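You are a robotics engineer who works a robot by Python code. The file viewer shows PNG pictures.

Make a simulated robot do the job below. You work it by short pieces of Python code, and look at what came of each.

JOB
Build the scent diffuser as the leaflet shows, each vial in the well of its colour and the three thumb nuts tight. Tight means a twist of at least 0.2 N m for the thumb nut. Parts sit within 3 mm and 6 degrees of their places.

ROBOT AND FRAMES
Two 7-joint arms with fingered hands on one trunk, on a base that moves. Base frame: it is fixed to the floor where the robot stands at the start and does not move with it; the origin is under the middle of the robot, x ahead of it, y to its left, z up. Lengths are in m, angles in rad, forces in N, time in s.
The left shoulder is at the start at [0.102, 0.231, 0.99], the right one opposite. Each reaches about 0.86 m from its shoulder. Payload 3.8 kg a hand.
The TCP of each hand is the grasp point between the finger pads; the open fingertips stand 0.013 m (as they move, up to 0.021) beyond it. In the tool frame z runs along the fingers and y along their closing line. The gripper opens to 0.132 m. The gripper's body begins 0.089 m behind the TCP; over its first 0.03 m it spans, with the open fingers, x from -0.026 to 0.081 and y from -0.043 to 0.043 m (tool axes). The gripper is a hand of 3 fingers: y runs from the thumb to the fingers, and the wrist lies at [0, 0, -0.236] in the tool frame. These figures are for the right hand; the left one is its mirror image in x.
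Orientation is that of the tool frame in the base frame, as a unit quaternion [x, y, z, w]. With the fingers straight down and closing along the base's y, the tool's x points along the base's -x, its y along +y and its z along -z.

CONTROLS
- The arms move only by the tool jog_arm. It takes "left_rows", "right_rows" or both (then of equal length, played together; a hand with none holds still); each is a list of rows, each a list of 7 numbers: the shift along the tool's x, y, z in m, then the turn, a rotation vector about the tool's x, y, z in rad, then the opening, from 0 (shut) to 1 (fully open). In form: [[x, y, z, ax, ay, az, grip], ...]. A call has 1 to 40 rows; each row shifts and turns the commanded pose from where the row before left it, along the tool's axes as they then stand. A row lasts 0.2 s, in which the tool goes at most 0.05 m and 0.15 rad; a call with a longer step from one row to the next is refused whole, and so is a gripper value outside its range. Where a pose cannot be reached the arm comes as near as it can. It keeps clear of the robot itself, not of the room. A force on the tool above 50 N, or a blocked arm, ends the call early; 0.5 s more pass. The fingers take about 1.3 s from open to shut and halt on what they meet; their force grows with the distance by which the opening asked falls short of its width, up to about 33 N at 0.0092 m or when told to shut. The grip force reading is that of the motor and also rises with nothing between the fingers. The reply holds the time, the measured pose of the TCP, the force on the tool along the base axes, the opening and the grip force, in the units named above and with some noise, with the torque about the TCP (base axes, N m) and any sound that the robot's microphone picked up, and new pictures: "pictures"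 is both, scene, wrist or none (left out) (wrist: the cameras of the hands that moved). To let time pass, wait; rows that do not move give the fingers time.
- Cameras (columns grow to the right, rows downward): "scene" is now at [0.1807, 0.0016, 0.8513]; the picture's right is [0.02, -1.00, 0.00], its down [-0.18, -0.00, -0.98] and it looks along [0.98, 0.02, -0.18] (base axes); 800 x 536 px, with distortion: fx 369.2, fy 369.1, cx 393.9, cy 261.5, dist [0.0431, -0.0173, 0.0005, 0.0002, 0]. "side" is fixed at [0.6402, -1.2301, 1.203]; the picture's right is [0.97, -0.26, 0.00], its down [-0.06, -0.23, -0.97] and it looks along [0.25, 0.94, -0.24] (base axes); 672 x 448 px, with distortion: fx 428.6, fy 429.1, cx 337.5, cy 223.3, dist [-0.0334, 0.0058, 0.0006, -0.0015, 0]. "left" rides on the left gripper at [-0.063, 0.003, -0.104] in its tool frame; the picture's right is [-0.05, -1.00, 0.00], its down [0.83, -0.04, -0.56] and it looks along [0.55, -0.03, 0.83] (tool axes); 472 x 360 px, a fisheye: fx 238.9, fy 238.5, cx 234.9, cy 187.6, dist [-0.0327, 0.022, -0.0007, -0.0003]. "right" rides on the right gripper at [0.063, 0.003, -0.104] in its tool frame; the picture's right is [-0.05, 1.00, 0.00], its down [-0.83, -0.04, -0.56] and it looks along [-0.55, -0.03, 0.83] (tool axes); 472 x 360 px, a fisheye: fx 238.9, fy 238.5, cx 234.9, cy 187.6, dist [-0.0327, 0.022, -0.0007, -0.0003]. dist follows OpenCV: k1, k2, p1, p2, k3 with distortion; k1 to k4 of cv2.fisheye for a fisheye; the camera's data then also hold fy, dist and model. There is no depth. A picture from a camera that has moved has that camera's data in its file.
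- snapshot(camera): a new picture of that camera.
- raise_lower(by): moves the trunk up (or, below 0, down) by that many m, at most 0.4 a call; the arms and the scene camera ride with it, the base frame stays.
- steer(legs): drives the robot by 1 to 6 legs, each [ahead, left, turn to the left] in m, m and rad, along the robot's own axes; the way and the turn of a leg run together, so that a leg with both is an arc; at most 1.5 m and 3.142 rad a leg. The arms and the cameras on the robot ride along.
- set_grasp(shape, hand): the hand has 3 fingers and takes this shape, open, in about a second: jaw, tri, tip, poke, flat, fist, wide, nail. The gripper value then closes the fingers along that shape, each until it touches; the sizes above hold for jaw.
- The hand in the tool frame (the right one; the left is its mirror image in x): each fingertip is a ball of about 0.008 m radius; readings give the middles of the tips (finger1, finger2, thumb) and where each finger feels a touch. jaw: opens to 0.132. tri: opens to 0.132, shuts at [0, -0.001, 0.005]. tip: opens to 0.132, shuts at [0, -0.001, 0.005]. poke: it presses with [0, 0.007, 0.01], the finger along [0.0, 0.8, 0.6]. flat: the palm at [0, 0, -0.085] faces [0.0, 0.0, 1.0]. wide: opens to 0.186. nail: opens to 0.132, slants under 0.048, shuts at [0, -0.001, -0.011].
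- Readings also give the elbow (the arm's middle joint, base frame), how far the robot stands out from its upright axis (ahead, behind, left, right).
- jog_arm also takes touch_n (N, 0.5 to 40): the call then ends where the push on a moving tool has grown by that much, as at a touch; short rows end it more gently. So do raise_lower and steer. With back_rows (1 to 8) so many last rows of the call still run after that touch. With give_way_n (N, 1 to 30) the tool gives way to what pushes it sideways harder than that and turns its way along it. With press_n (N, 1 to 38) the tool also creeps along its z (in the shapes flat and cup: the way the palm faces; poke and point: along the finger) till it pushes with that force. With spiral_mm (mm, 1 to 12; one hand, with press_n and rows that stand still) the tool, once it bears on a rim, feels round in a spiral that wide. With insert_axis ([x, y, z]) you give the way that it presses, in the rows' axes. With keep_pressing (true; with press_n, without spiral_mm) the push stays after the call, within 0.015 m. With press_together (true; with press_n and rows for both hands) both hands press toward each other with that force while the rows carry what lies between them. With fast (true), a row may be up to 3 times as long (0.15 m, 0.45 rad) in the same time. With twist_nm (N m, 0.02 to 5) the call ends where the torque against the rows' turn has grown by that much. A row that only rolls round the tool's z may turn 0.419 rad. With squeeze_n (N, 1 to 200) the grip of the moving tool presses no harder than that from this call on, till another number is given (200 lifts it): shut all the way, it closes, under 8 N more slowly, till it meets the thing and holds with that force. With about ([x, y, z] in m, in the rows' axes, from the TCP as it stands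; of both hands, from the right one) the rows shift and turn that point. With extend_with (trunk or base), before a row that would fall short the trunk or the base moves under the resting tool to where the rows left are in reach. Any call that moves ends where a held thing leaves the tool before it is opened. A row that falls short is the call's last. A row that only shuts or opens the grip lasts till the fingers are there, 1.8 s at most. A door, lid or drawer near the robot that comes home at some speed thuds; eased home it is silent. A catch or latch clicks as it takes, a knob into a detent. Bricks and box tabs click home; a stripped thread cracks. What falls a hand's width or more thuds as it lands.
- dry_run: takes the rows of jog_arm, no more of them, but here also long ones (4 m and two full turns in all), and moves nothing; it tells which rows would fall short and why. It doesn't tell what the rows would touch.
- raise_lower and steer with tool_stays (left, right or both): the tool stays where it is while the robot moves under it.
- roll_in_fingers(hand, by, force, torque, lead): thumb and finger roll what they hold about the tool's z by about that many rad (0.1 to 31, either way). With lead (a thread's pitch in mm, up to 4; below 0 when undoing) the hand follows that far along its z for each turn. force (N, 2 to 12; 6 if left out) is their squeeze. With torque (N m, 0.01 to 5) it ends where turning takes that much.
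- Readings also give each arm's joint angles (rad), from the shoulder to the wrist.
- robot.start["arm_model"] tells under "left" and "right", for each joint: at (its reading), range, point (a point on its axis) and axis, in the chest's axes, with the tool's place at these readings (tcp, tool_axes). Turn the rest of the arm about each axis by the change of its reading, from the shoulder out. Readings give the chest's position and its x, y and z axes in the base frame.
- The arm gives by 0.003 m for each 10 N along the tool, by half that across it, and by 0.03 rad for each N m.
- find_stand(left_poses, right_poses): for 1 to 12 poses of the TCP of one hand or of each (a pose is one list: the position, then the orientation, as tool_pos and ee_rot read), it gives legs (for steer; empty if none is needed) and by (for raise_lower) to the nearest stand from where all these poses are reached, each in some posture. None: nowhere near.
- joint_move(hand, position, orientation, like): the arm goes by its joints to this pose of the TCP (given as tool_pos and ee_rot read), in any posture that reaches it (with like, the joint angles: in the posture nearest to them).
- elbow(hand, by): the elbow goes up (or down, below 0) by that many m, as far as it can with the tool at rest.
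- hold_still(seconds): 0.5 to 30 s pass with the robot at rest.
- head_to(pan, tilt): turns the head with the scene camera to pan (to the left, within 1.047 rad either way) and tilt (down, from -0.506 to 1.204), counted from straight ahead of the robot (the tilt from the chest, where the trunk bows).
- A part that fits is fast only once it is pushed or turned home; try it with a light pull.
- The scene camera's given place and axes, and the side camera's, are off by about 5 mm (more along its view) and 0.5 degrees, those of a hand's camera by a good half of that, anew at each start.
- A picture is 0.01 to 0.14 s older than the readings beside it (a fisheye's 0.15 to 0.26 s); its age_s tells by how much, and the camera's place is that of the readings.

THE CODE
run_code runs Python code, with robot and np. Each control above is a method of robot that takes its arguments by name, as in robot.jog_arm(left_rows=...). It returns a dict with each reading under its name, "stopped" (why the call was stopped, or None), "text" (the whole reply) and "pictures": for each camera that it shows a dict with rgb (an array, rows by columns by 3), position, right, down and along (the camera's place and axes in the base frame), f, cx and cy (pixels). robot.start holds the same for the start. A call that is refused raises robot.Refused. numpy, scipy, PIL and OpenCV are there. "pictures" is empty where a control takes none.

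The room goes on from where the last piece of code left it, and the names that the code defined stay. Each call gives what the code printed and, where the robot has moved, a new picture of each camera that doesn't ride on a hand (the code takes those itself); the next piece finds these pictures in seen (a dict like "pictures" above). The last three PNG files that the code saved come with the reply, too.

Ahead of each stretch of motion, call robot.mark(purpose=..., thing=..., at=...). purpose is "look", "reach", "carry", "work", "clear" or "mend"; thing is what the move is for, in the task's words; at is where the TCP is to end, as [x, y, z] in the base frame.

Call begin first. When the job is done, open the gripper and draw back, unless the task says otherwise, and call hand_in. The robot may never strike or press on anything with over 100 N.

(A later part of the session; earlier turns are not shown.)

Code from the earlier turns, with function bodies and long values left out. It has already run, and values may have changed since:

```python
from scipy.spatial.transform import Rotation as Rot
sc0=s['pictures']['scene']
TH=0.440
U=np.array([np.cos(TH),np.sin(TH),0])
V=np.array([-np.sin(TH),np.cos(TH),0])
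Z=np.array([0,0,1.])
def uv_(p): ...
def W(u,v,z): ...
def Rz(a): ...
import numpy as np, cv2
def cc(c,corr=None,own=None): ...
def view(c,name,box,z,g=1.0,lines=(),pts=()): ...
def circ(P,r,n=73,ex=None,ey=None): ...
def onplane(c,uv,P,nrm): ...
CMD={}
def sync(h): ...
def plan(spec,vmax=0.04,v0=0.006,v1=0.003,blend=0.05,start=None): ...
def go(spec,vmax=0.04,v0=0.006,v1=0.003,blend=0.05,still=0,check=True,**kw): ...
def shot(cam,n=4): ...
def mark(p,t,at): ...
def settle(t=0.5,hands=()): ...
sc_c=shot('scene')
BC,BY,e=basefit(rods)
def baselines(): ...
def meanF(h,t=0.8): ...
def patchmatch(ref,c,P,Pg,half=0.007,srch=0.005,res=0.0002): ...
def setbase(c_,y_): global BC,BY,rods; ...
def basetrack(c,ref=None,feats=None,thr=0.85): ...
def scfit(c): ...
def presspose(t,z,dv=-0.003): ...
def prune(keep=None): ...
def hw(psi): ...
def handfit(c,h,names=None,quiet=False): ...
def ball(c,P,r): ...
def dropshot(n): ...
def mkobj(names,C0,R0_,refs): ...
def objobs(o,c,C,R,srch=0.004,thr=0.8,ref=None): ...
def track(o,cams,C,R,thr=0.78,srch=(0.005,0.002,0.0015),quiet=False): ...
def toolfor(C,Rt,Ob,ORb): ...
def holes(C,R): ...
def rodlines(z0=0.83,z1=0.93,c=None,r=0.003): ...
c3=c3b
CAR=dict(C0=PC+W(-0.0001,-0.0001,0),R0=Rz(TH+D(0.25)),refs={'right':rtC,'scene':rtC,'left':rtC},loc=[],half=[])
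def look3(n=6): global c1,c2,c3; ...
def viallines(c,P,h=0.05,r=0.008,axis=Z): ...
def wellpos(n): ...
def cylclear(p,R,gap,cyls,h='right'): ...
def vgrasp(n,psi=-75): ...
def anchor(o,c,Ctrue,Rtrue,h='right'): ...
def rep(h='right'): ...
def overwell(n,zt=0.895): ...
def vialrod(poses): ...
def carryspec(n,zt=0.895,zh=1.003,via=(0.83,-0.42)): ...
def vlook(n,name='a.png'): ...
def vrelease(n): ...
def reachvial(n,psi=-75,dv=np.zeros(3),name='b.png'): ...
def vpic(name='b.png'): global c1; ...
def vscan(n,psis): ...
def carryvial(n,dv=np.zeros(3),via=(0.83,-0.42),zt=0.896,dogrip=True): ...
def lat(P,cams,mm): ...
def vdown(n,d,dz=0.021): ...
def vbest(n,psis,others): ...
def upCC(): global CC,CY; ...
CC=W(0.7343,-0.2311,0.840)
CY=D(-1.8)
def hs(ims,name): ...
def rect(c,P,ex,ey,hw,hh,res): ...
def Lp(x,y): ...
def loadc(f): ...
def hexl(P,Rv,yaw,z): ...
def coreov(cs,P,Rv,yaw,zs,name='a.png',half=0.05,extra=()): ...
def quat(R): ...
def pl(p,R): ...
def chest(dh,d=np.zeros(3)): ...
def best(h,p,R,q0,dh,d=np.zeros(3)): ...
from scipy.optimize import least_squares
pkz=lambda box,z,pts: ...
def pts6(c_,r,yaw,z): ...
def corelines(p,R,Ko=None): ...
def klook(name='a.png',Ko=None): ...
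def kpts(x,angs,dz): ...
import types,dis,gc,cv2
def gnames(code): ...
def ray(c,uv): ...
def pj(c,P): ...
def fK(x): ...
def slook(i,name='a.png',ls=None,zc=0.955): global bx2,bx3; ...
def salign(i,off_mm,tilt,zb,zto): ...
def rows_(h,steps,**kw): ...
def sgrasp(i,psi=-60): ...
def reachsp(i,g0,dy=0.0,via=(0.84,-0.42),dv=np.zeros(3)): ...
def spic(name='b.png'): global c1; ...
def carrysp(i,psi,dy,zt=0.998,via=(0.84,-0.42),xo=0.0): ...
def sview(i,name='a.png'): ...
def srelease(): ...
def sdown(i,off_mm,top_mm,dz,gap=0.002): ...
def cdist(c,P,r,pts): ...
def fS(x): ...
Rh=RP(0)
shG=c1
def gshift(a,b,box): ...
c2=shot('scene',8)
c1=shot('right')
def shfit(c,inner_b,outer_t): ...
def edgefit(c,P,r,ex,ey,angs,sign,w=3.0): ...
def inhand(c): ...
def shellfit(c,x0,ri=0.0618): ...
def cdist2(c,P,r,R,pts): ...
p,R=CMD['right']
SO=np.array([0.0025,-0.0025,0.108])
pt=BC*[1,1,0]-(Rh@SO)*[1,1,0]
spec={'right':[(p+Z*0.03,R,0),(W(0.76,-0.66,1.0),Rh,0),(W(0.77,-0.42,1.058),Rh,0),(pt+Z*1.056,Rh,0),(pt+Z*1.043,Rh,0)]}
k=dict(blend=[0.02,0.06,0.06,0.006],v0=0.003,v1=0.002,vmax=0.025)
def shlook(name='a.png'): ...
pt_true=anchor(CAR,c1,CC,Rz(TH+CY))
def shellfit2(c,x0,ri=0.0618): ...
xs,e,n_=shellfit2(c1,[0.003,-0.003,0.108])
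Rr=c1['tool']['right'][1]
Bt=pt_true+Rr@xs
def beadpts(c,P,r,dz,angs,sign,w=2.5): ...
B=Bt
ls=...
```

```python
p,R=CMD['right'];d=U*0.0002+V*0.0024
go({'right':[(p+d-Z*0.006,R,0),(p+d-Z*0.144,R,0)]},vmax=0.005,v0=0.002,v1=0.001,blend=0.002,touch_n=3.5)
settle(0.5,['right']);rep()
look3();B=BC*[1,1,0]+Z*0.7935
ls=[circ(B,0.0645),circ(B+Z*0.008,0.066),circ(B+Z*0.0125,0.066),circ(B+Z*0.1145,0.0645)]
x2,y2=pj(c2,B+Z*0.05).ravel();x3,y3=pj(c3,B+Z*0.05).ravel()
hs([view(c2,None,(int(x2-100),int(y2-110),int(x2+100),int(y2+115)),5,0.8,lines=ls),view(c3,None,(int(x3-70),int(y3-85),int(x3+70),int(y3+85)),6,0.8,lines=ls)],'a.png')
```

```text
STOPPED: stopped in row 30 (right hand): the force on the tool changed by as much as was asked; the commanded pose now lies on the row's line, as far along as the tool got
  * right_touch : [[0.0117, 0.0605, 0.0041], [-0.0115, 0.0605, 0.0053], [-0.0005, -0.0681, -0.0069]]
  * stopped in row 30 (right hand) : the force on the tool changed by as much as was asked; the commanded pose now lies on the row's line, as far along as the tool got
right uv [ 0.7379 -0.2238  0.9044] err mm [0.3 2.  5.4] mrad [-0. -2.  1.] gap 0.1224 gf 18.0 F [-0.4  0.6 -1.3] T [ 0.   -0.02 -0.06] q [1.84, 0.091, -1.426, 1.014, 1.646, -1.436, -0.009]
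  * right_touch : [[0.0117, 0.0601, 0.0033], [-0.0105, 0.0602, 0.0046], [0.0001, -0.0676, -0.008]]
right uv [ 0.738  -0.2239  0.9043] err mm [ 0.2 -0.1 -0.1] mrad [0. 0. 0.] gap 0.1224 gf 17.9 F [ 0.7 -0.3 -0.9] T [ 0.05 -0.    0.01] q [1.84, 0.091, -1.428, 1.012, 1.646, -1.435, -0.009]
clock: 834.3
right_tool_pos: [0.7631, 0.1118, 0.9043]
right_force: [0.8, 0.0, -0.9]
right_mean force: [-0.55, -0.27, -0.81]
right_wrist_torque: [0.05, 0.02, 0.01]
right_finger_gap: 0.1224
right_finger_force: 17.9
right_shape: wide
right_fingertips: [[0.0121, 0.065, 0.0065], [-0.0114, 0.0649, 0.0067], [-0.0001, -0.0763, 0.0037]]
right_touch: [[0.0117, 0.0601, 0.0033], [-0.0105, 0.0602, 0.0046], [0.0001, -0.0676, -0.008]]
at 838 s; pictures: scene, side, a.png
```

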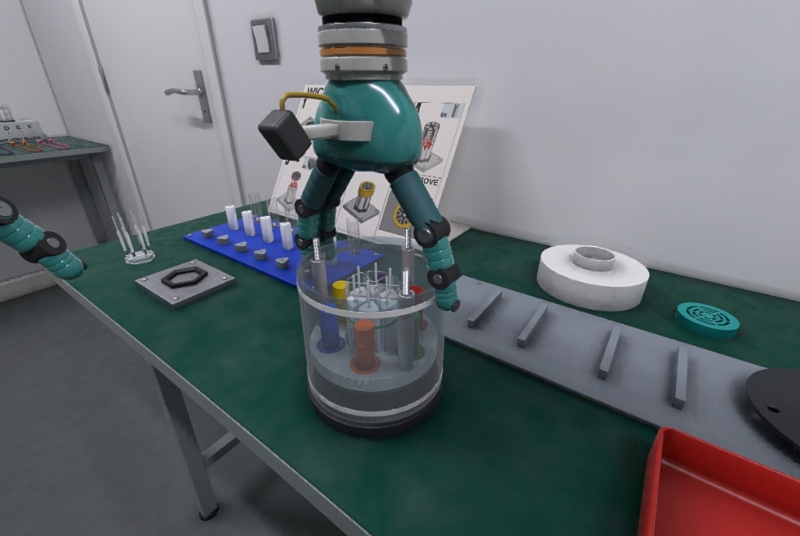

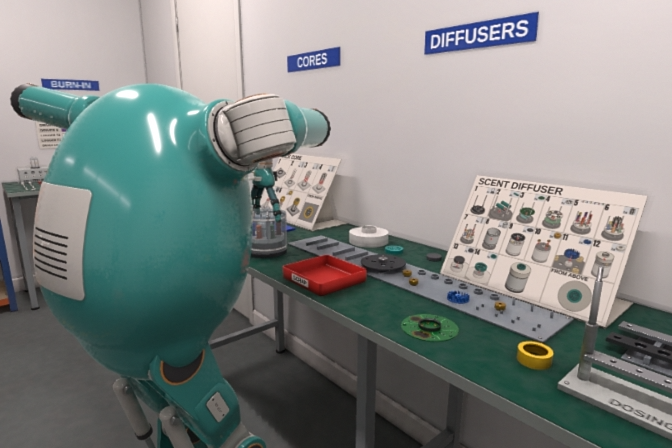

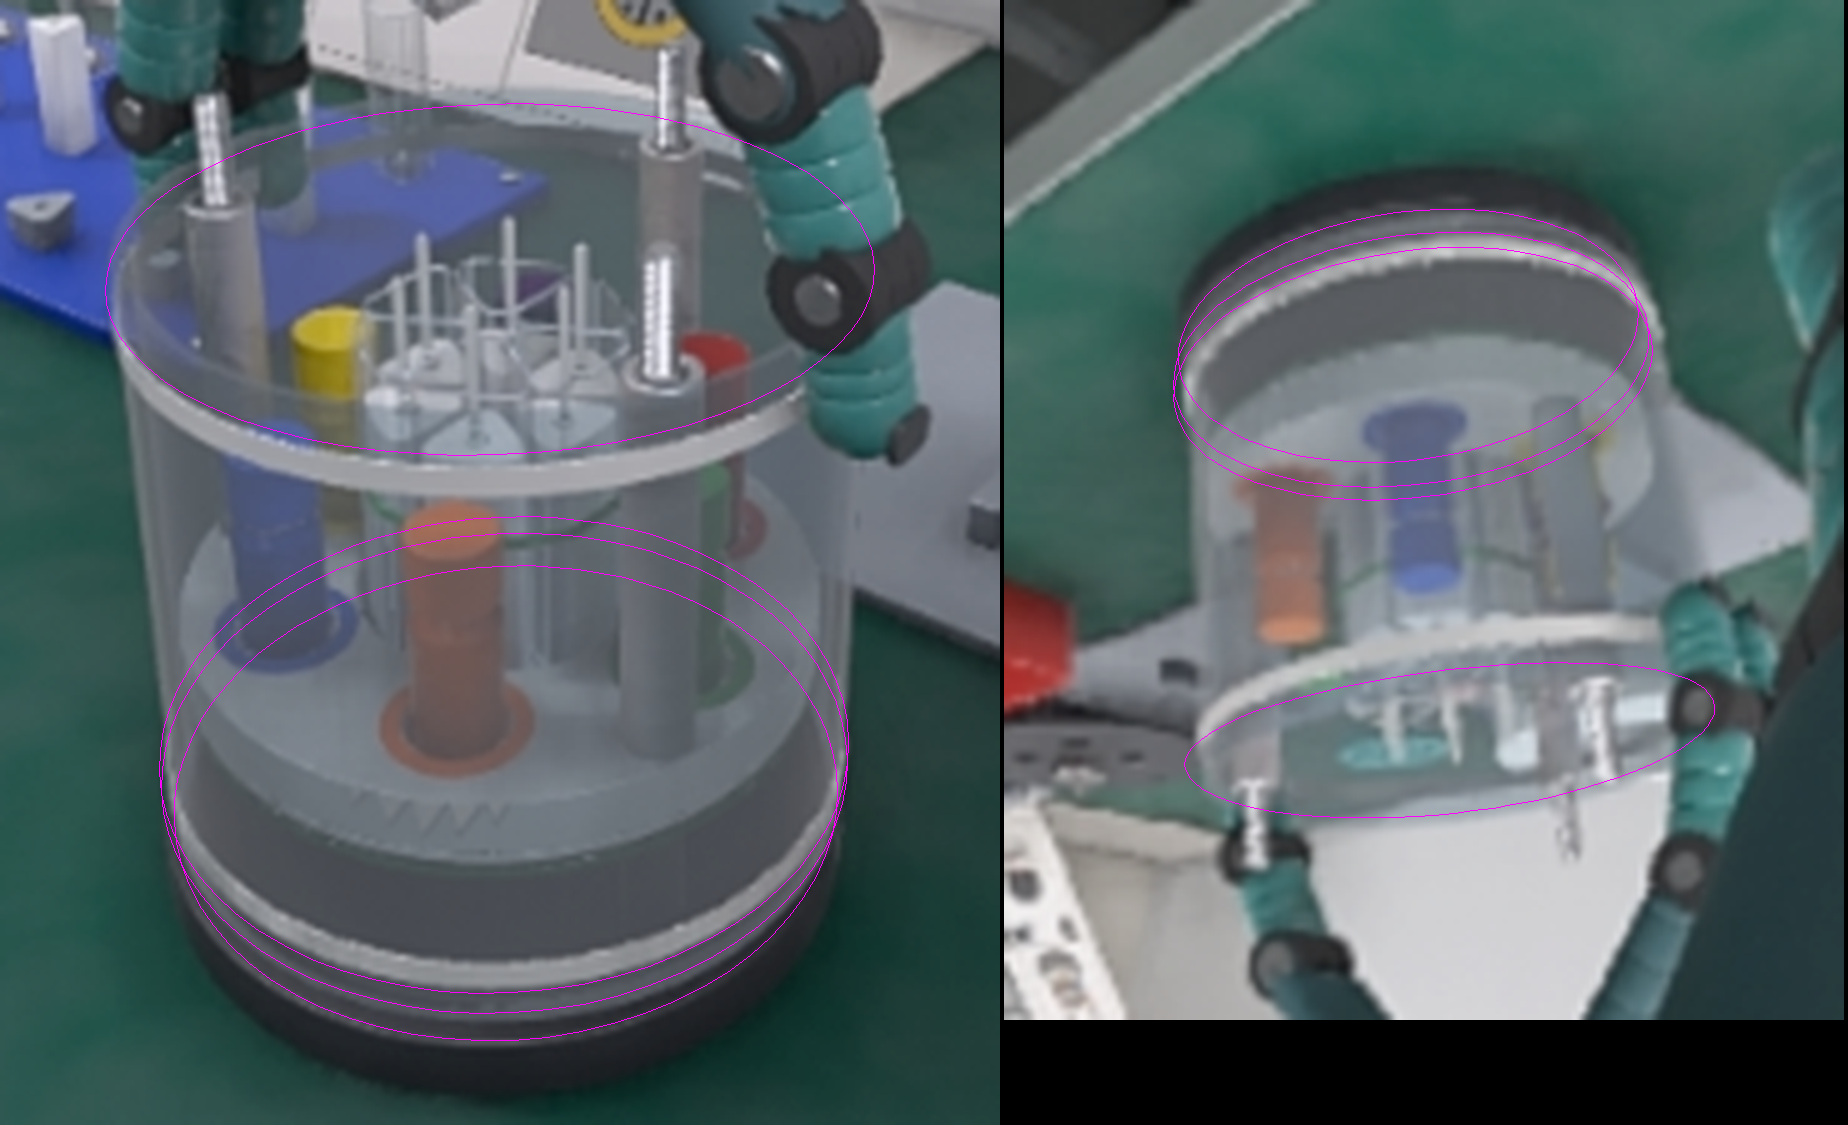

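```python
pt_true=anchor(CAR,c1,CC,Rz(TH+CY));Rr=c1['tool']['right'][1];Bt=pt_true+Rr@xs;print('foot by hand cam',uv_(Bt),(uv_(Bt-BC)*1000).round(1)[:2])
lo=beadpts(c2,BC*[1,1,0]+Z*0.798,0.066,0.008,np.radians(np.arange(150,290,5)),+1,w=3.5)
up=beadpts(c2,BC*[1,1,0]+Z*0.798,0.066,0.103,np.radians(np.arange(150,262,5)),+1,w=5)
def fB(x,r=0.066):
    ax=np.array([x[3],x[4],1.]);ax/=np.linalg.norm(ax);ex=np.cross(V,ax);ex/=np.linalg.norm(ex);ey=np.cross(ax,ex);Rq=np.c_[ex,ey,ax]
    return np.r_[cdist2(c2,x[:3]+ax*0.0085,r,Rq,lo),cdist2(c2,x[:3]+ax*0.102,r,Rq,up)*0.5,(x[2]-0.798)/0.002,x[3]/0.02,x[4]/0.02]
for r_ in (0.0655,0.066):
    s=least_squares(lambda x:fB(x,r_),list(BC*[1,1,0]+Z*0.798)+[0,0],loss='soft_l1',f_scale=0.3,x_scale=[1e-3]*3+[1e-2]*2);print(r_,uv_(s.x[:3]),(uv_(s.x[:3]-BC)*1000).round(1)[:2],np.degrees(uv_(np.array([s.x[3],s.x[4],0]))[:2]).round(2),np.abs(s.fun).mean().round(2))
view(c1,'b.png',(120,30,350,230),5,0.8)
view(c2,'a.png',(300,370,450,445),10,0.6,lines=[circ(BC*[1,1,0]+Z*0.7935,0.065)])
```

```text
true-cmd [-0.1 -2.4  0.6] true-read [-0.3 -2.3  0.7]
foot by hand cam [ 0.7352 -0.2287  0.7969] [0.3 2. ]
0.0655 [ 0.7316 -0.2333  0.7992] [-3.3 -2.6] [0.91 0.38] 0.17
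0.066 [ 0.7324 -0.2326  0.7984] [-2.5 -1.9] [1.04 0.48] 0.17
at 838 s; pictures: b.png, a.png
```

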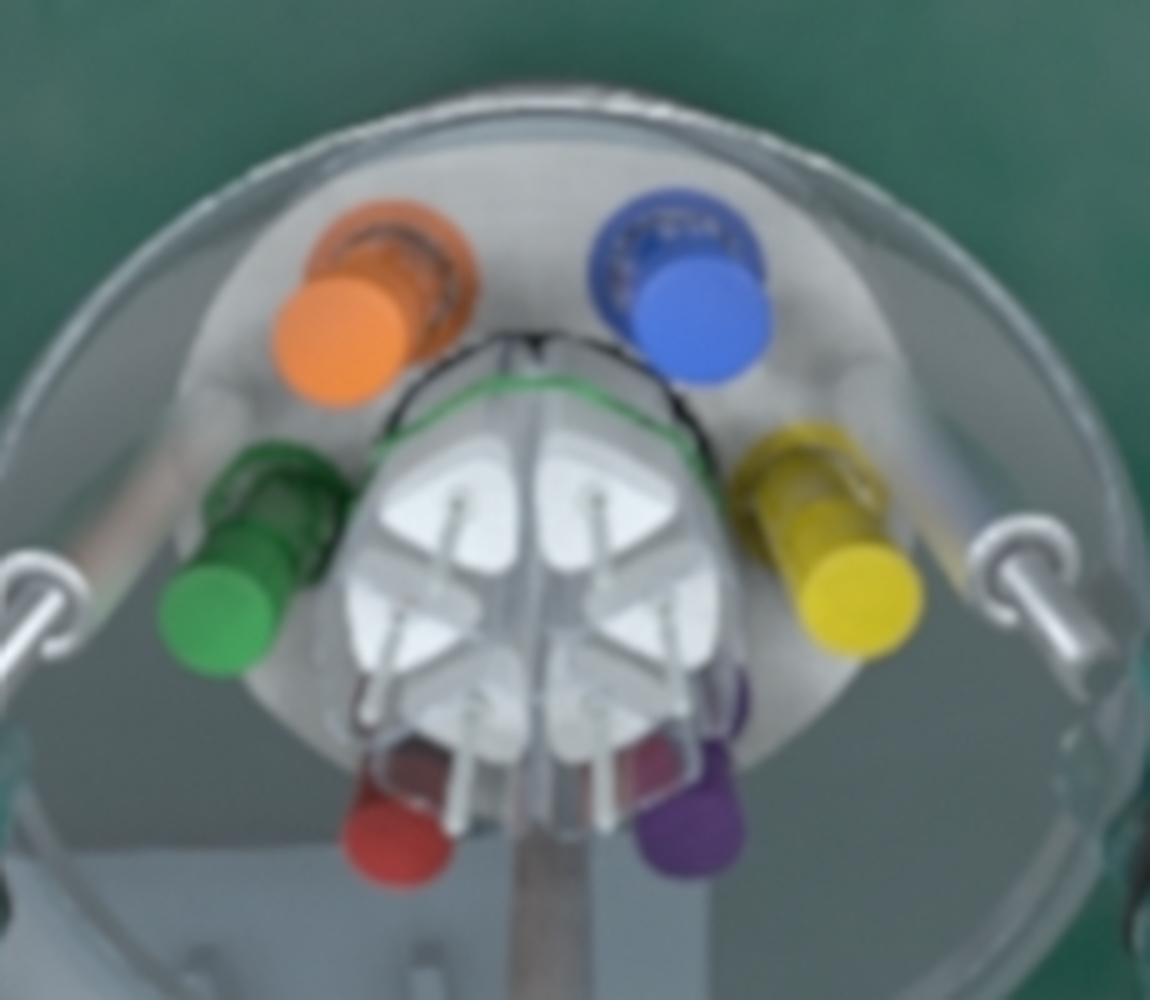

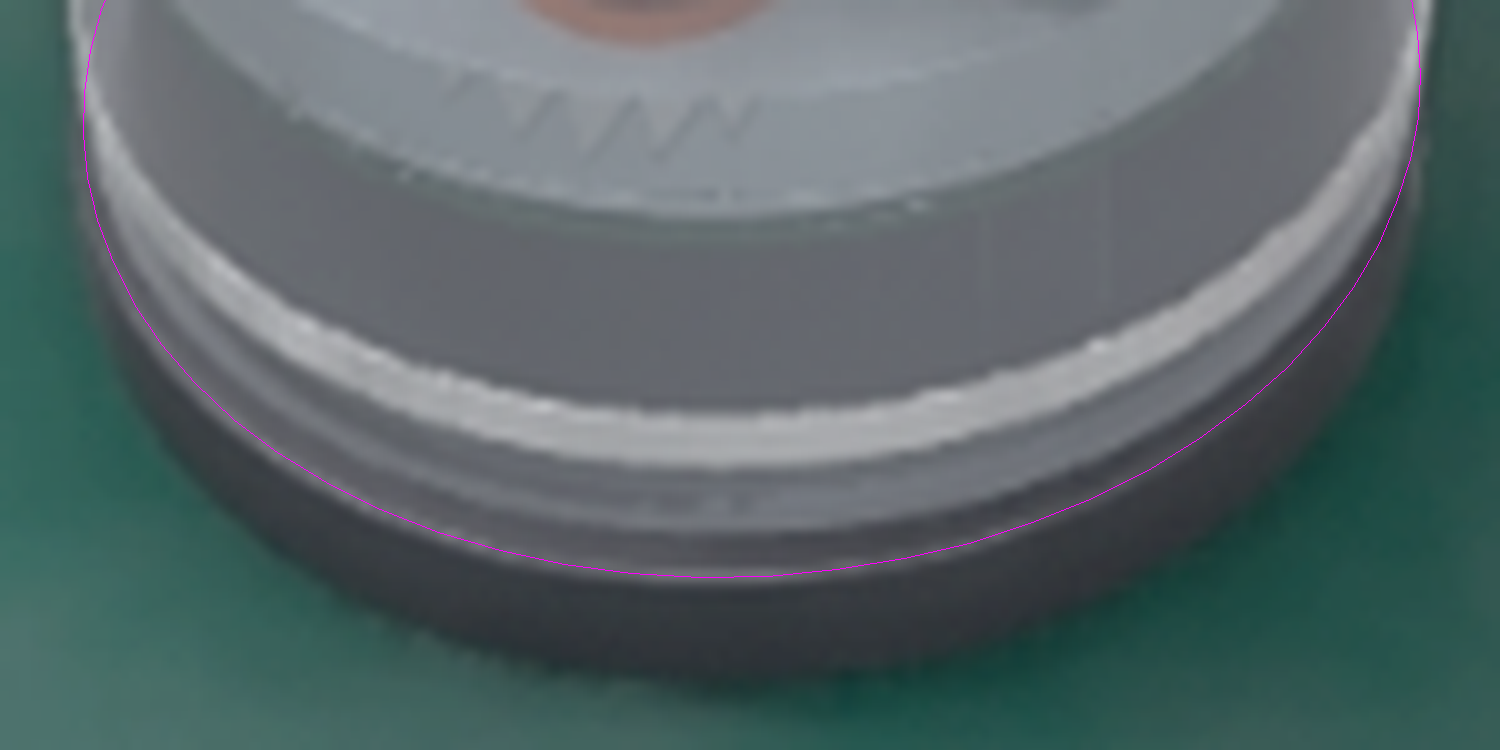

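```python
mark('work','shell tube',CMD['right'][0]-Z*0.005)
p,R=CMD['right'];d=-V*0.0008
go({'right':[(p+d-Z*0.001,R,0),(p+d-Z*0.007,R,0)]},vmax=0.001,v0=0.0008,v1=0.0008,blend=0.0002,touch_n=7)
settle(0.5,['right']);rep()
def shview(name='a.png'):
    look3();B=BC*[1,1,0]+Z*0.7935
    ls=[circ(B,0.0645),circ(B+Z*0.008,0.066),circ(B+Z*0.0125,0.066),circ(B+Z*0.1145,0.0645)]
    x2,y2=pj(c2,B+Z*0.05).ravel();x3,y3=pj(c3,B+Z*0.05).ravel()
    hs([view(c2,None,(int(x2-100),int(y2-110),int(x2+100),int(y2+115)),5,0.8,lines=ls),view(c3,None,(int(x3-70),int(y3-85),int(x3+70),int(y3+85)),6,0.8,lines=ls)],name)
shview()
```

```text
STOPPED: stopped in row 6 (right hand): the force on the tool changed by as much as was asked; the commanded pose now lies on the row's line, as far along as the tool got
  * right_touch : [[0.0112, 0.0603, 0.0041], [-0.0105, 0.0596, 0.0049], [-0.0004, -0.0677, -0.0074]]
  * stopped in row 6 (right hand) : the force on the tool changed by as much as was asked; the commanded pose now lies on the row's line, as far along as the tool got
right uv [ 0.738  -0.2243  0.9041] err mm [0.2 0.3 6.7] mrad [ 2. -0.  0.] gap 0.1225 gf 18.2 F [-0.8  0.4  1.3] T [0.06 0.01 0.01] q [1.838, 0.094, -1.426, 1.019, 1.642, -1.435, -0.007]
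  * right_touch : [[0.0101, 0.06, 0.0036], [-0.0112, 0.0606, 0.0045], [0.0002, -0.0678, -0.007]]
right uv [ 0.7379 -0.2276  0.9039] err mm [-0.1 -3.3 -0.2] mrad [-0. -0.  2.] gap 0.1226 gf 18.2 F [-0.2  0.8  0.6] T [ 0.09  0.01 -0.03] q [1.836, 0.096, -1.424, 1.021, 1.642, -1.435, -0.007]
clock: 840.2
right_tool_pos: [0.7646, 0.1084, 0.9039]
right_force: [-0.5, 0.7, 0.6]
right_mean force: [-0.54, 0.55, 0.69]
right_wrist_torque: [0.08, 0.05, -0.03]
right_finger_gap: 0.1226
right_finger_force: 18.2
right_shape: wide
right_fingertips: [[0.0121, 0.065, 0.0065], [-0.0114, 0.0649, 0.0067], [-0.0001, -0.0763, 0.0037]]
right_touch: [[0.0101, 0.06, 0.0036], [-0.0112, 0.0606, 0.0045], [0.0002, -0.0678, -0.007]]
at 843 s; pictures: scene, side, a.png
```

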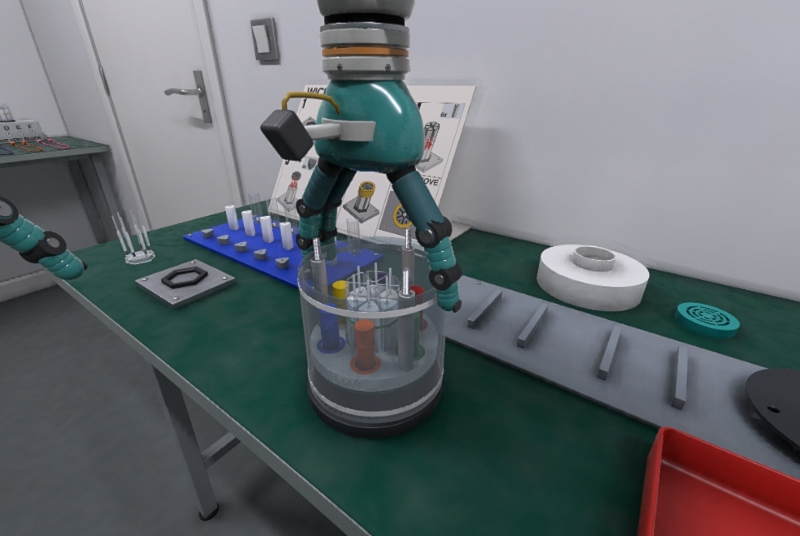

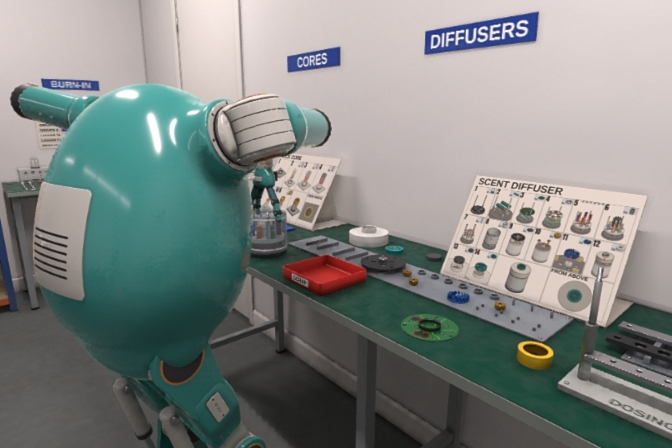

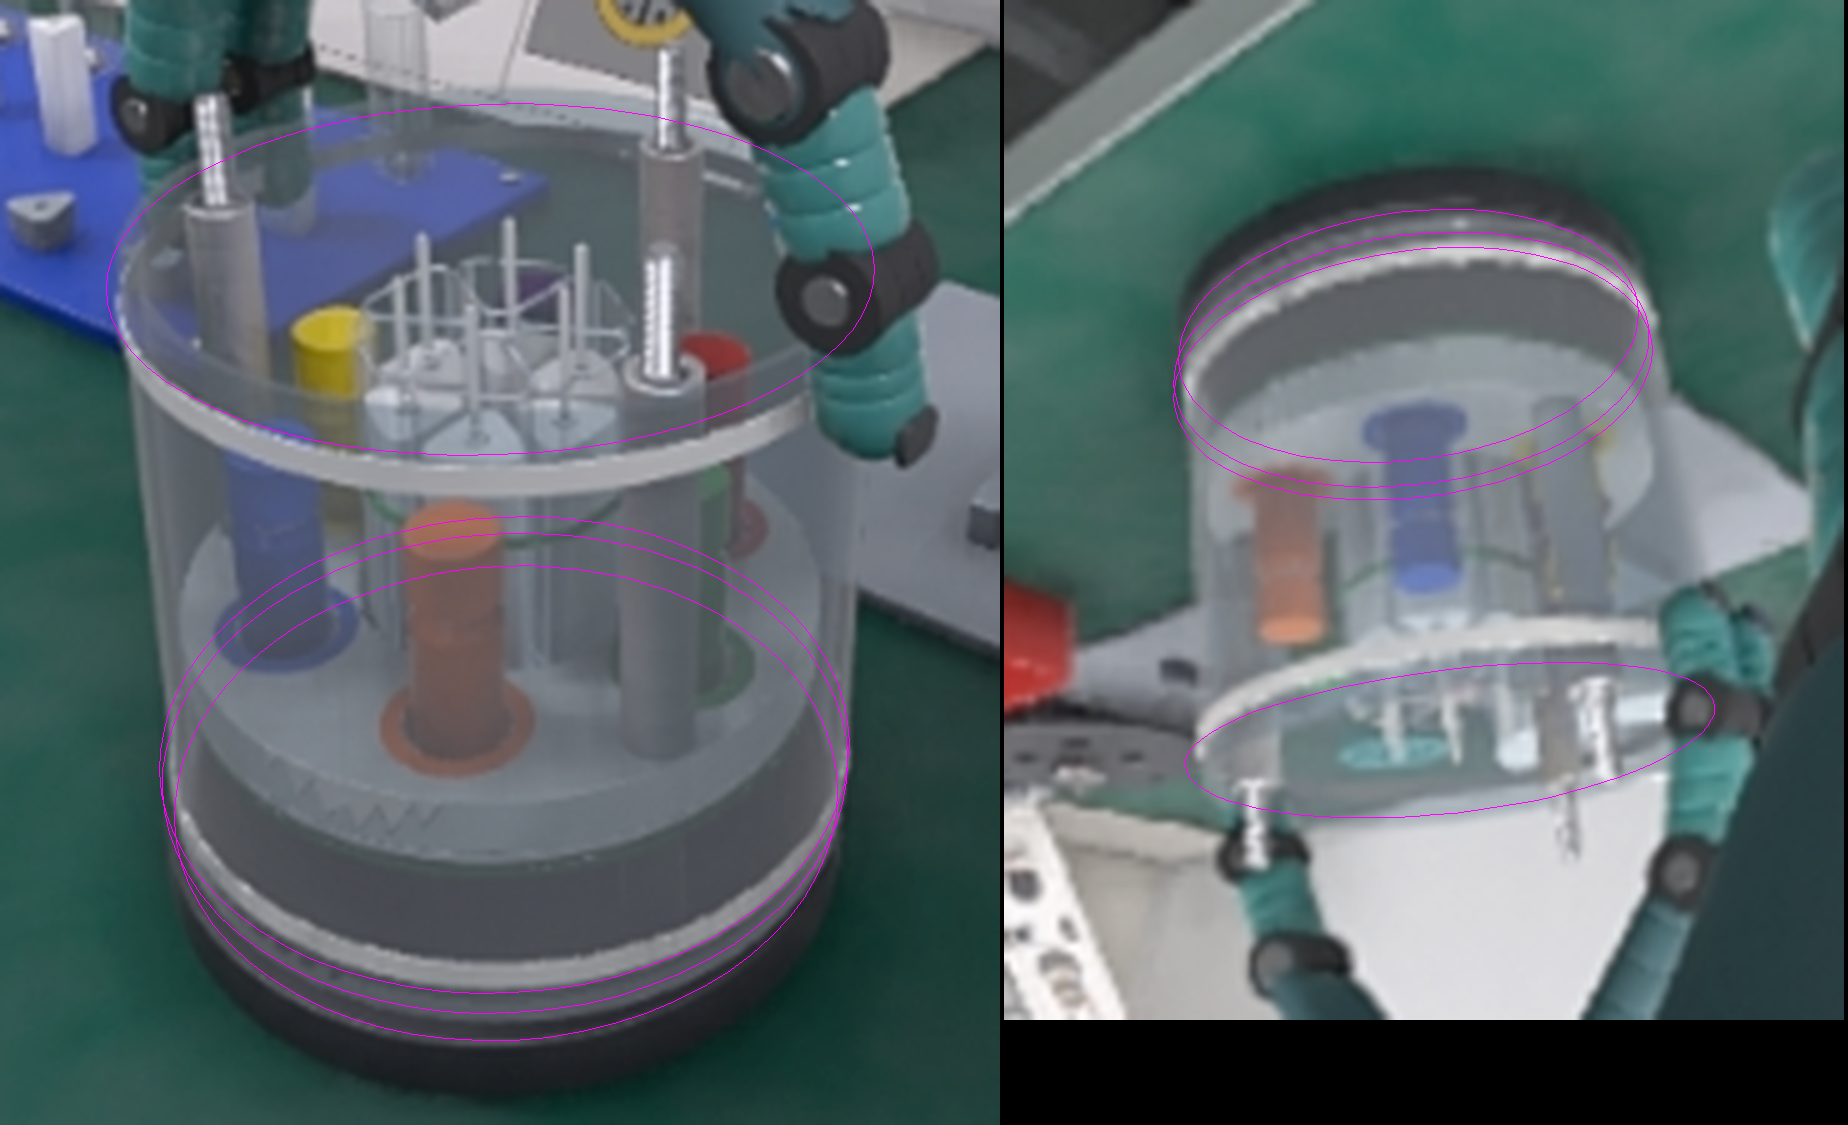

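```python
for nm in ['sc_c','scB','scP','sc5','sc0','sc1','sc2','lf_c','lf_b']:
    c=globals()[nm];print(nm,uv_(cc(c)['position']).round(3),pj(c,BC*[1,1,0]+Z*0.795).round())
x2,y2=pj(sc_c,BC*[1,1,0]+Z*0.79).ravel()
view(sc_c,'a.png',(int(x2-92),int(y2-70),int(x2+92),int(y2+82)),8,0.5)
x2,y2=pj(sc0,BC*[1,1,0]+Z*0.79).ravel()
view(sc0,'b.png',(int(x2-50),int(y2-20),int(x2+50),int(y2+14)),16,0.55,lines=[circ(BC*[1,1,0]+Z*0.7935,0.0655)])
```

```text
sc_c [ 0.609 -0.381  1.021] [[376. 283.]]
scB [ 0.61  -0.381  1.023] [[376. 284.]]
scP [ 0.61  -0.381  1.023] [[376. 284.]]
sc5 [ 0.609 -0.381  1.022] [[376. 284.]]
sc0 [ 0.162 -0.072  0.851] [[334. 229.]]
sc1 [ 0.183 -0.082  1.077] [[336. 368.]]
sc2 [ 0.522 -0.447  1.077] [[212. 541.]]
lf_c [ 0.568 -0.01   1.002] [[228. 177.]]
lf_b [ 0.567 -0.011  1.001] [[229. 177.]]
at 843 s; pictures: a.png, b.png
```

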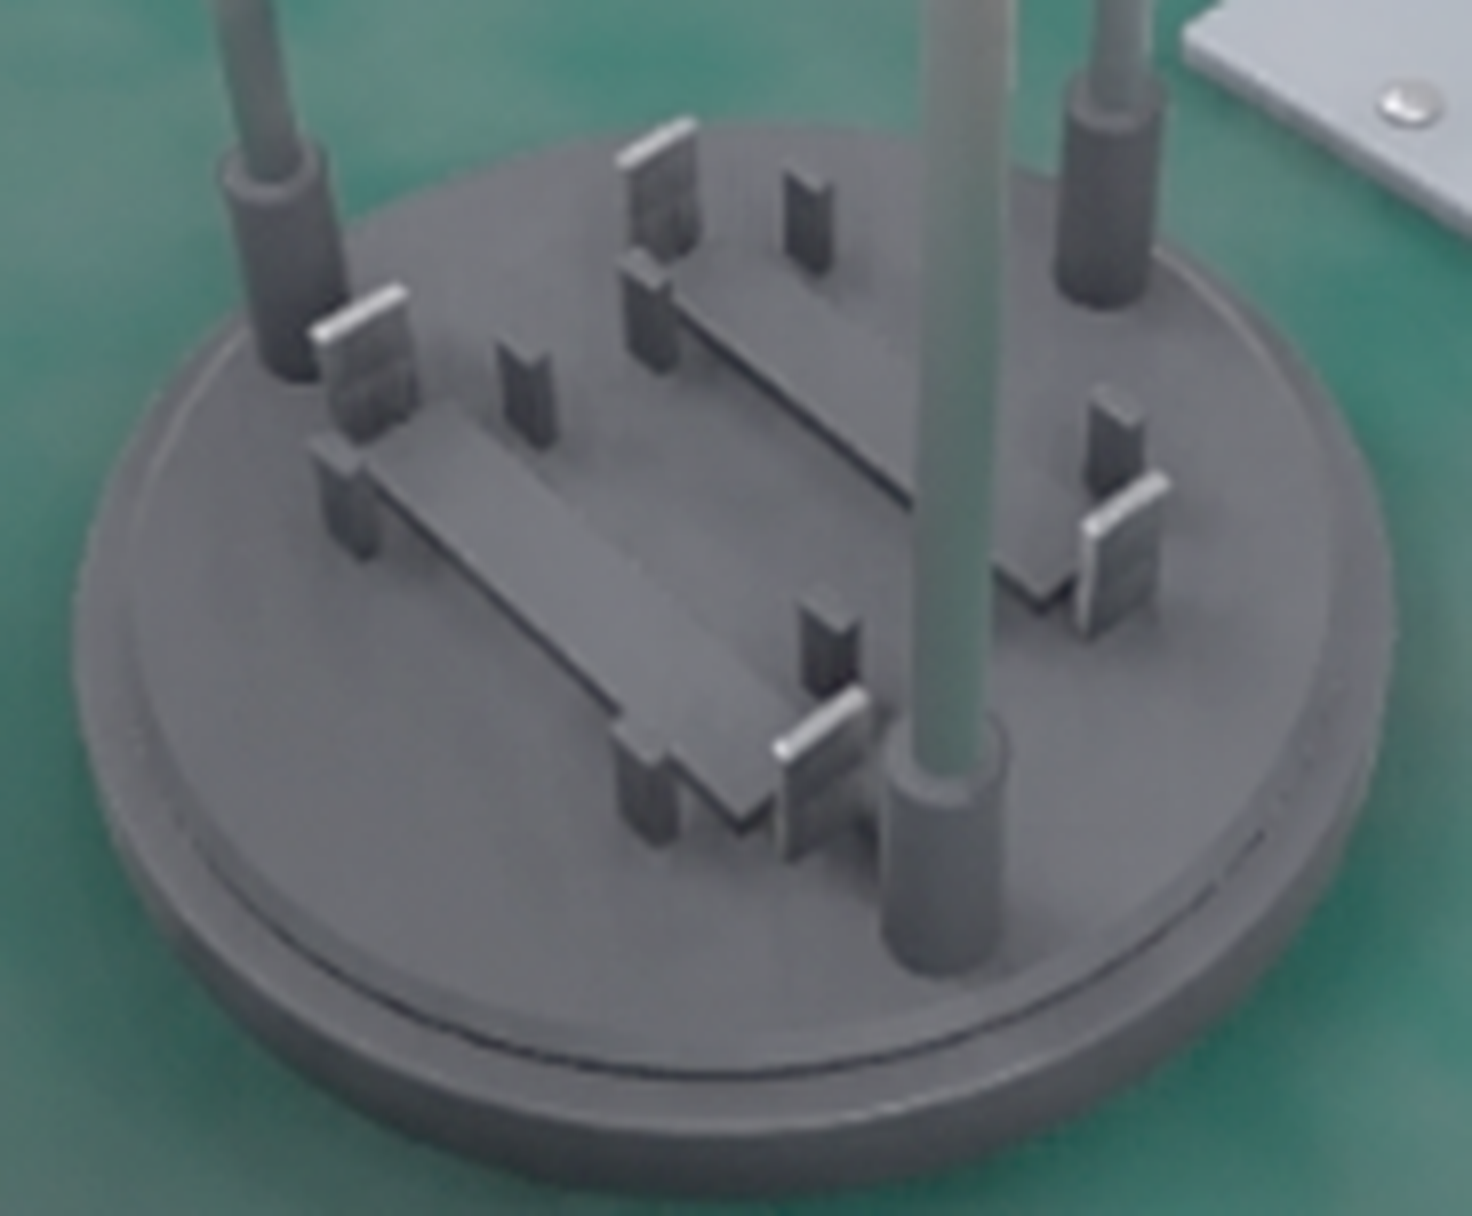

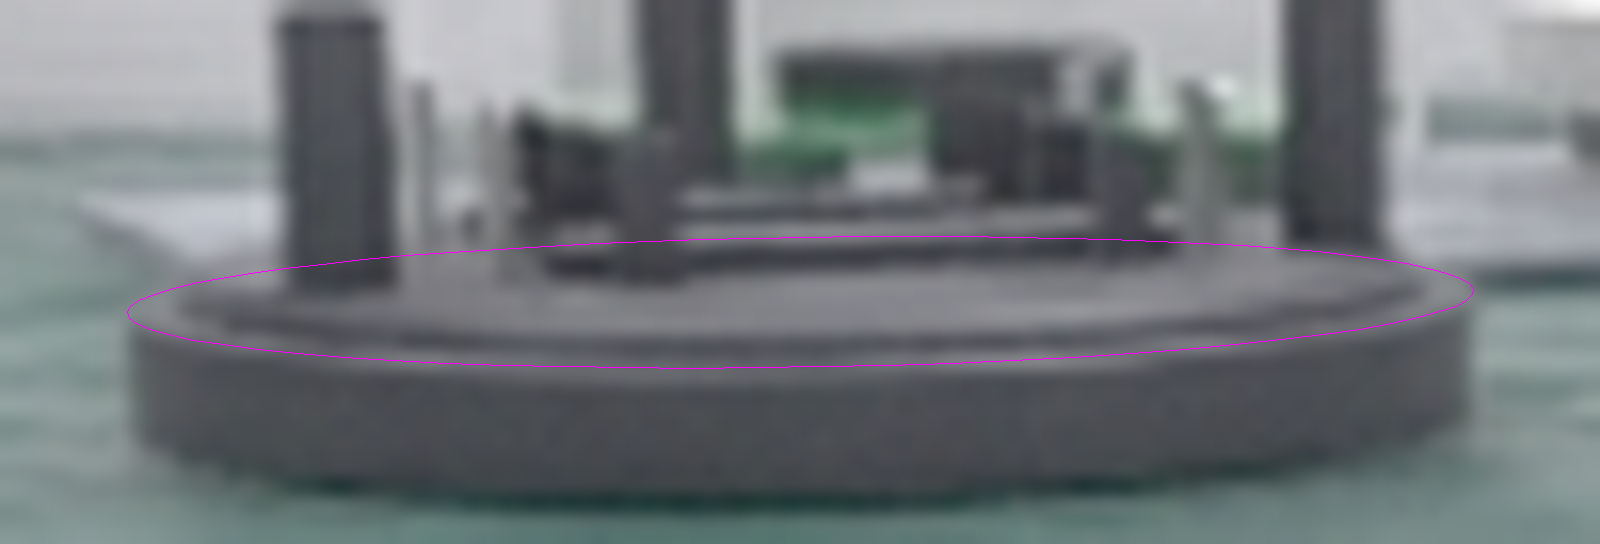

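```python
def zoomedge(c,P,half,z,g=0.6,lines=()):
    x,y=pj(c,P).ravel();bx_=(int(x-half),int(y-half*1.3),int(x+half),int(y+half*1.3));return view(c,None,bx_,z,g,lines=lines),bx_
c2=shot('scene',10);b_=shot('left',10);b_['own']=c3['own'].copy();c3=b_;cs=shot('side',10)
B=BC*[1,1,0]
ims=[]
for c,half,z in ((c2,14,16),(c3,10,22)):
    d_=B-cc(c)['position'];e_=np.cross(d_,Z);e_/=np.linalg.norm(e_);row=[]
    for sg in (-1,1):
        im,bx_=zoomedge(c,B+sg*e_*0.064+Z*0.803,half,z,lines=[circ(B+Z*0.7935,0.0655,n=361),circ(B+Z*0.7815,0.0655,n=361),circ(B+Z*0.8085,0.066,n=361)]);row.append(im)
    ims+=row
hs(ims,'a.png')
x,y=pj(cs,B+Z*0.83).ravel();view(cs,'b.png',(int(x-25),int(y-35),int(x+30),int(y+25)),14,0.7,lines=[circ(B+Z*0.7935,0.0655,n=361),circ(B+Z*0.8085,0.066,n=361)])
```

```text
at 854 s; pictures: a.png, b.png
```

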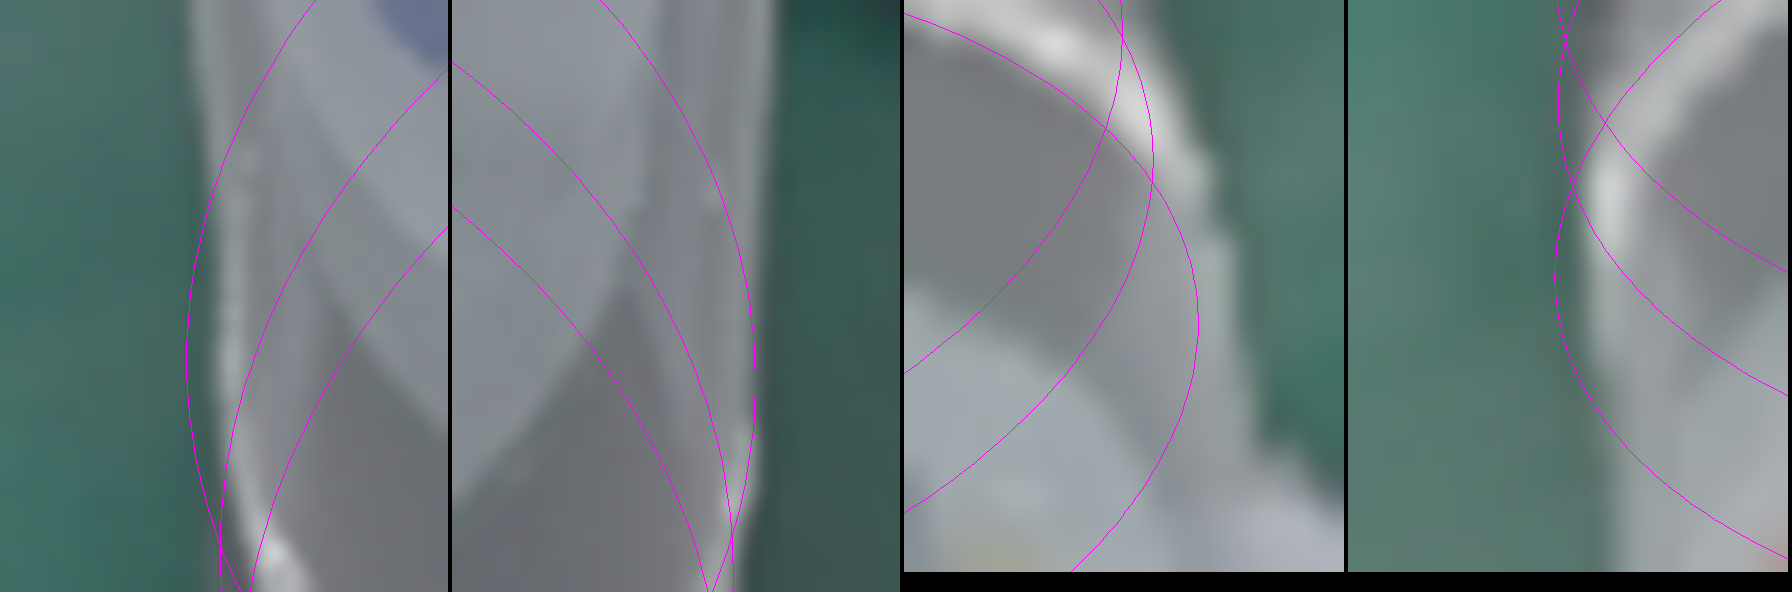

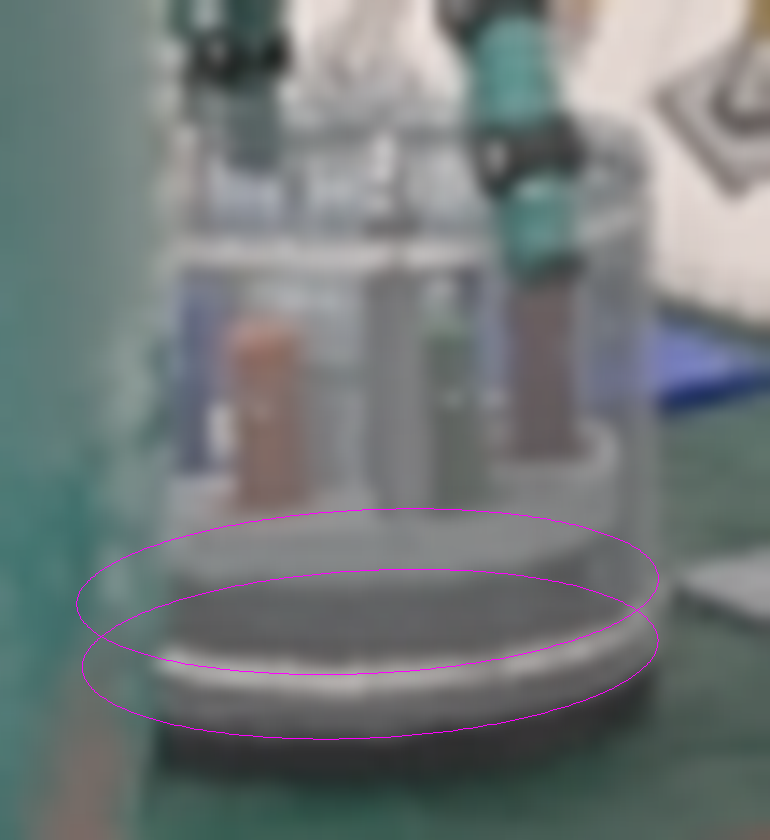

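```python
sync('right');p,R=CMD['right'];mark('carry','shell tube',p-Z*0.005)
d=-U*0.0017+V*0.0002
F_=p+R@xs;Q=Rot.from_rotvec(np.cross(Z+U*0.014+V*0.0-V*0.008,Z)).as_matrix()
p1=F_+d+Q@(p-F_);R1=Q@R;print(uv_(p1-p))
go({'right':[(p+Z*0.002,R,0),(p1+Z*0.002,R1,0),(p1-Z*0.0075,R1,0)]},vmax=0.0012,v0=0.001,v1=0.001,blend=0.0003,touch_n=4.5)
rep();shview()
```

```text
[-0.0032  0.0011  0.    ]
Traceback (most recent call last):
  File "code175", line 5, in <module>
    go({'right':[(p+Z*0.002,R,0),(p1+Z*0.002,R1,0),(p1-Z*0.0075,R1,0)]},vmax=0.0012,v0=0.001,v1=0.001,blend=0.0003,touch_n=4.5)
    ~~^^^^^^^^^^^^^^^^^^^^^^^^^^^^^^^^^^^^^^^^^^^^^^^^^^^^^^^^^^^^^^^^^^^^^^^^^^^^^^^^^^^^^^^^^^^^^^^^^^^^^^^^^^^^^^^^^^^^^^^^^
TypeError: 'list' object is not callable
at 854 s; pictures: none, as the robot has not moved
```

```python
print(type(go),type(row))
for nm,fn in list(globals().items()):
    if isinstance(fn,types.FunctionType) and fn.__globals__ is globals() and 'row' in gnames(fn.__code__): print(nm)
ins=list(dis.get_instructions(plan))
for i_,x_ in enumerate(ins):
    if x_.argval=='row':
        for y_ in ins[max(0,i_-14):i_+26]: print(y_.opname,y_.argval)
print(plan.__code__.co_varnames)
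```

```text
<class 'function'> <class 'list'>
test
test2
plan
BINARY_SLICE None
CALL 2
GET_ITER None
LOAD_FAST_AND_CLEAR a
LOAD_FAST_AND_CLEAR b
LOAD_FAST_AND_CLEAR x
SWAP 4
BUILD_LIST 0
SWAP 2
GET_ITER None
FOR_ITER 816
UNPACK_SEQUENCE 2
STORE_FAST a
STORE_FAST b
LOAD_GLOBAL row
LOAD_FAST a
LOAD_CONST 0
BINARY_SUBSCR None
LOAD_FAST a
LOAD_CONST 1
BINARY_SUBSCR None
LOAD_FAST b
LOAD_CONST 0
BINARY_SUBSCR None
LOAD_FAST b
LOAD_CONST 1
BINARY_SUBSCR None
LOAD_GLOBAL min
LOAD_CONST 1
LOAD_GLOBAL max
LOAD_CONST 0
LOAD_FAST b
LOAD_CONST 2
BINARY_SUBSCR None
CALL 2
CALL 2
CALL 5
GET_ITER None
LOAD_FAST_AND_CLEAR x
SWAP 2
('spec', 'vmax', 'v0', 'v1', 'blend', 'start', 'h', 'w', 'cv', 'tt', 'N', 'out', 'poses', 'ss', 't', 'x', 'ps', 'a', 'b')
at 854 s; pictures: none, as the robot has not moved
```

```python
def row(p0,R0_,p1_,R1_,g_): return list(R0_.T@(p1_-p0))+list(Rot.from_matrix(R0_.T@R1_).as_rotvec())+[g_]
FN={k_:v_ for k_,v_ in globals().items() if isinstance(v_,types.FunctionType)}
def fixnames():
    for k_,v_ in FN.items():
        if not callable(globals().get(k_)): globals()[k_]=v_;print('restored',k_)
spec={'right':[(p+Z*0.002,R,0),(p1+Z*0.002,R1,0),(p1-Z*0.0075,R1,0)]};k=dict(vmax=0.0012,v0=0.001,v1=0.001,blend=0.0003)
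out_,poses=plan(spec,**k);pp,RR=CMD['right']
for r_ in list(out_.values())[0]: pp=pp+RR@np.array(r_[:3]);RR=RR@Rot.from_rotvec(r_[3:6]).as_matrix()
print(np.abs(pp-(p1-Z*0.0075)).max(),np.abs(RR-R1).max(),len(list(out_.values())[0]))
assert np.abs(pp-(p1-Z*0.0075)).max()<1e-4
go(spec,touch_n=4.5,**k)
rep();shview()
```

```text
0.0 2.220446049250313e-16 15
STOPPED: stopped in row 11 (right hand): the force on the tool changed by as much as was asked; the commanded pose now lies on the row's line, as far along as the tool got
  * right_touch : [[0.0106, 0.0603, 0.0028], [-0.0112, 0.0595, 0.0051], [-0.0001, -0.0675, -0.0072]]
  * stopped in row 11 (right hand) : the force on the tool changed by as much as was asked; the commanded pose now lies on the row's line, as far along as the tool got
right uv [ 0.7347 -0.2247  0.904 ] err mm [-0.1  1.8  7.6] mrad [ 2.  7. -2.] gap 0.1243 gf 18.2 F [-1.4 -1.4  0.9] T [0.06 0.01 0.04] q [1.84, 0.087, -1.426, 1.021, 1.637, -1.442, 0.005]
clock: 861.1
right_tool_pos: [0.7604, 0.1096, 0.904]
right_force: [-0.7, -1.9, 0.9]
right_wrist_torque: [0.05, 0.03, 0.04]
right_finger_gap: 0.1243
right_finger_force: 18.2
right_shape: wide
right_fingertips: [[0.0125, 0.0657, 0.0058], [-0.0114, 0.0649, 0.0067], [-0.0001, -0.0763, 0.0037]]
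right_touch: [[0.0106, 0.0603, 0.0028], [-0.0112, 0.0595, 0.0051], [-0.0001, -0.0675, -0.0072]]
stopped in row 11 (right hand): the force on the tool changed by as much as was asked; the commanded pose now lies on the row's line, as far along as the tool got
at 864 s; pictures: scene, side, a.png
```

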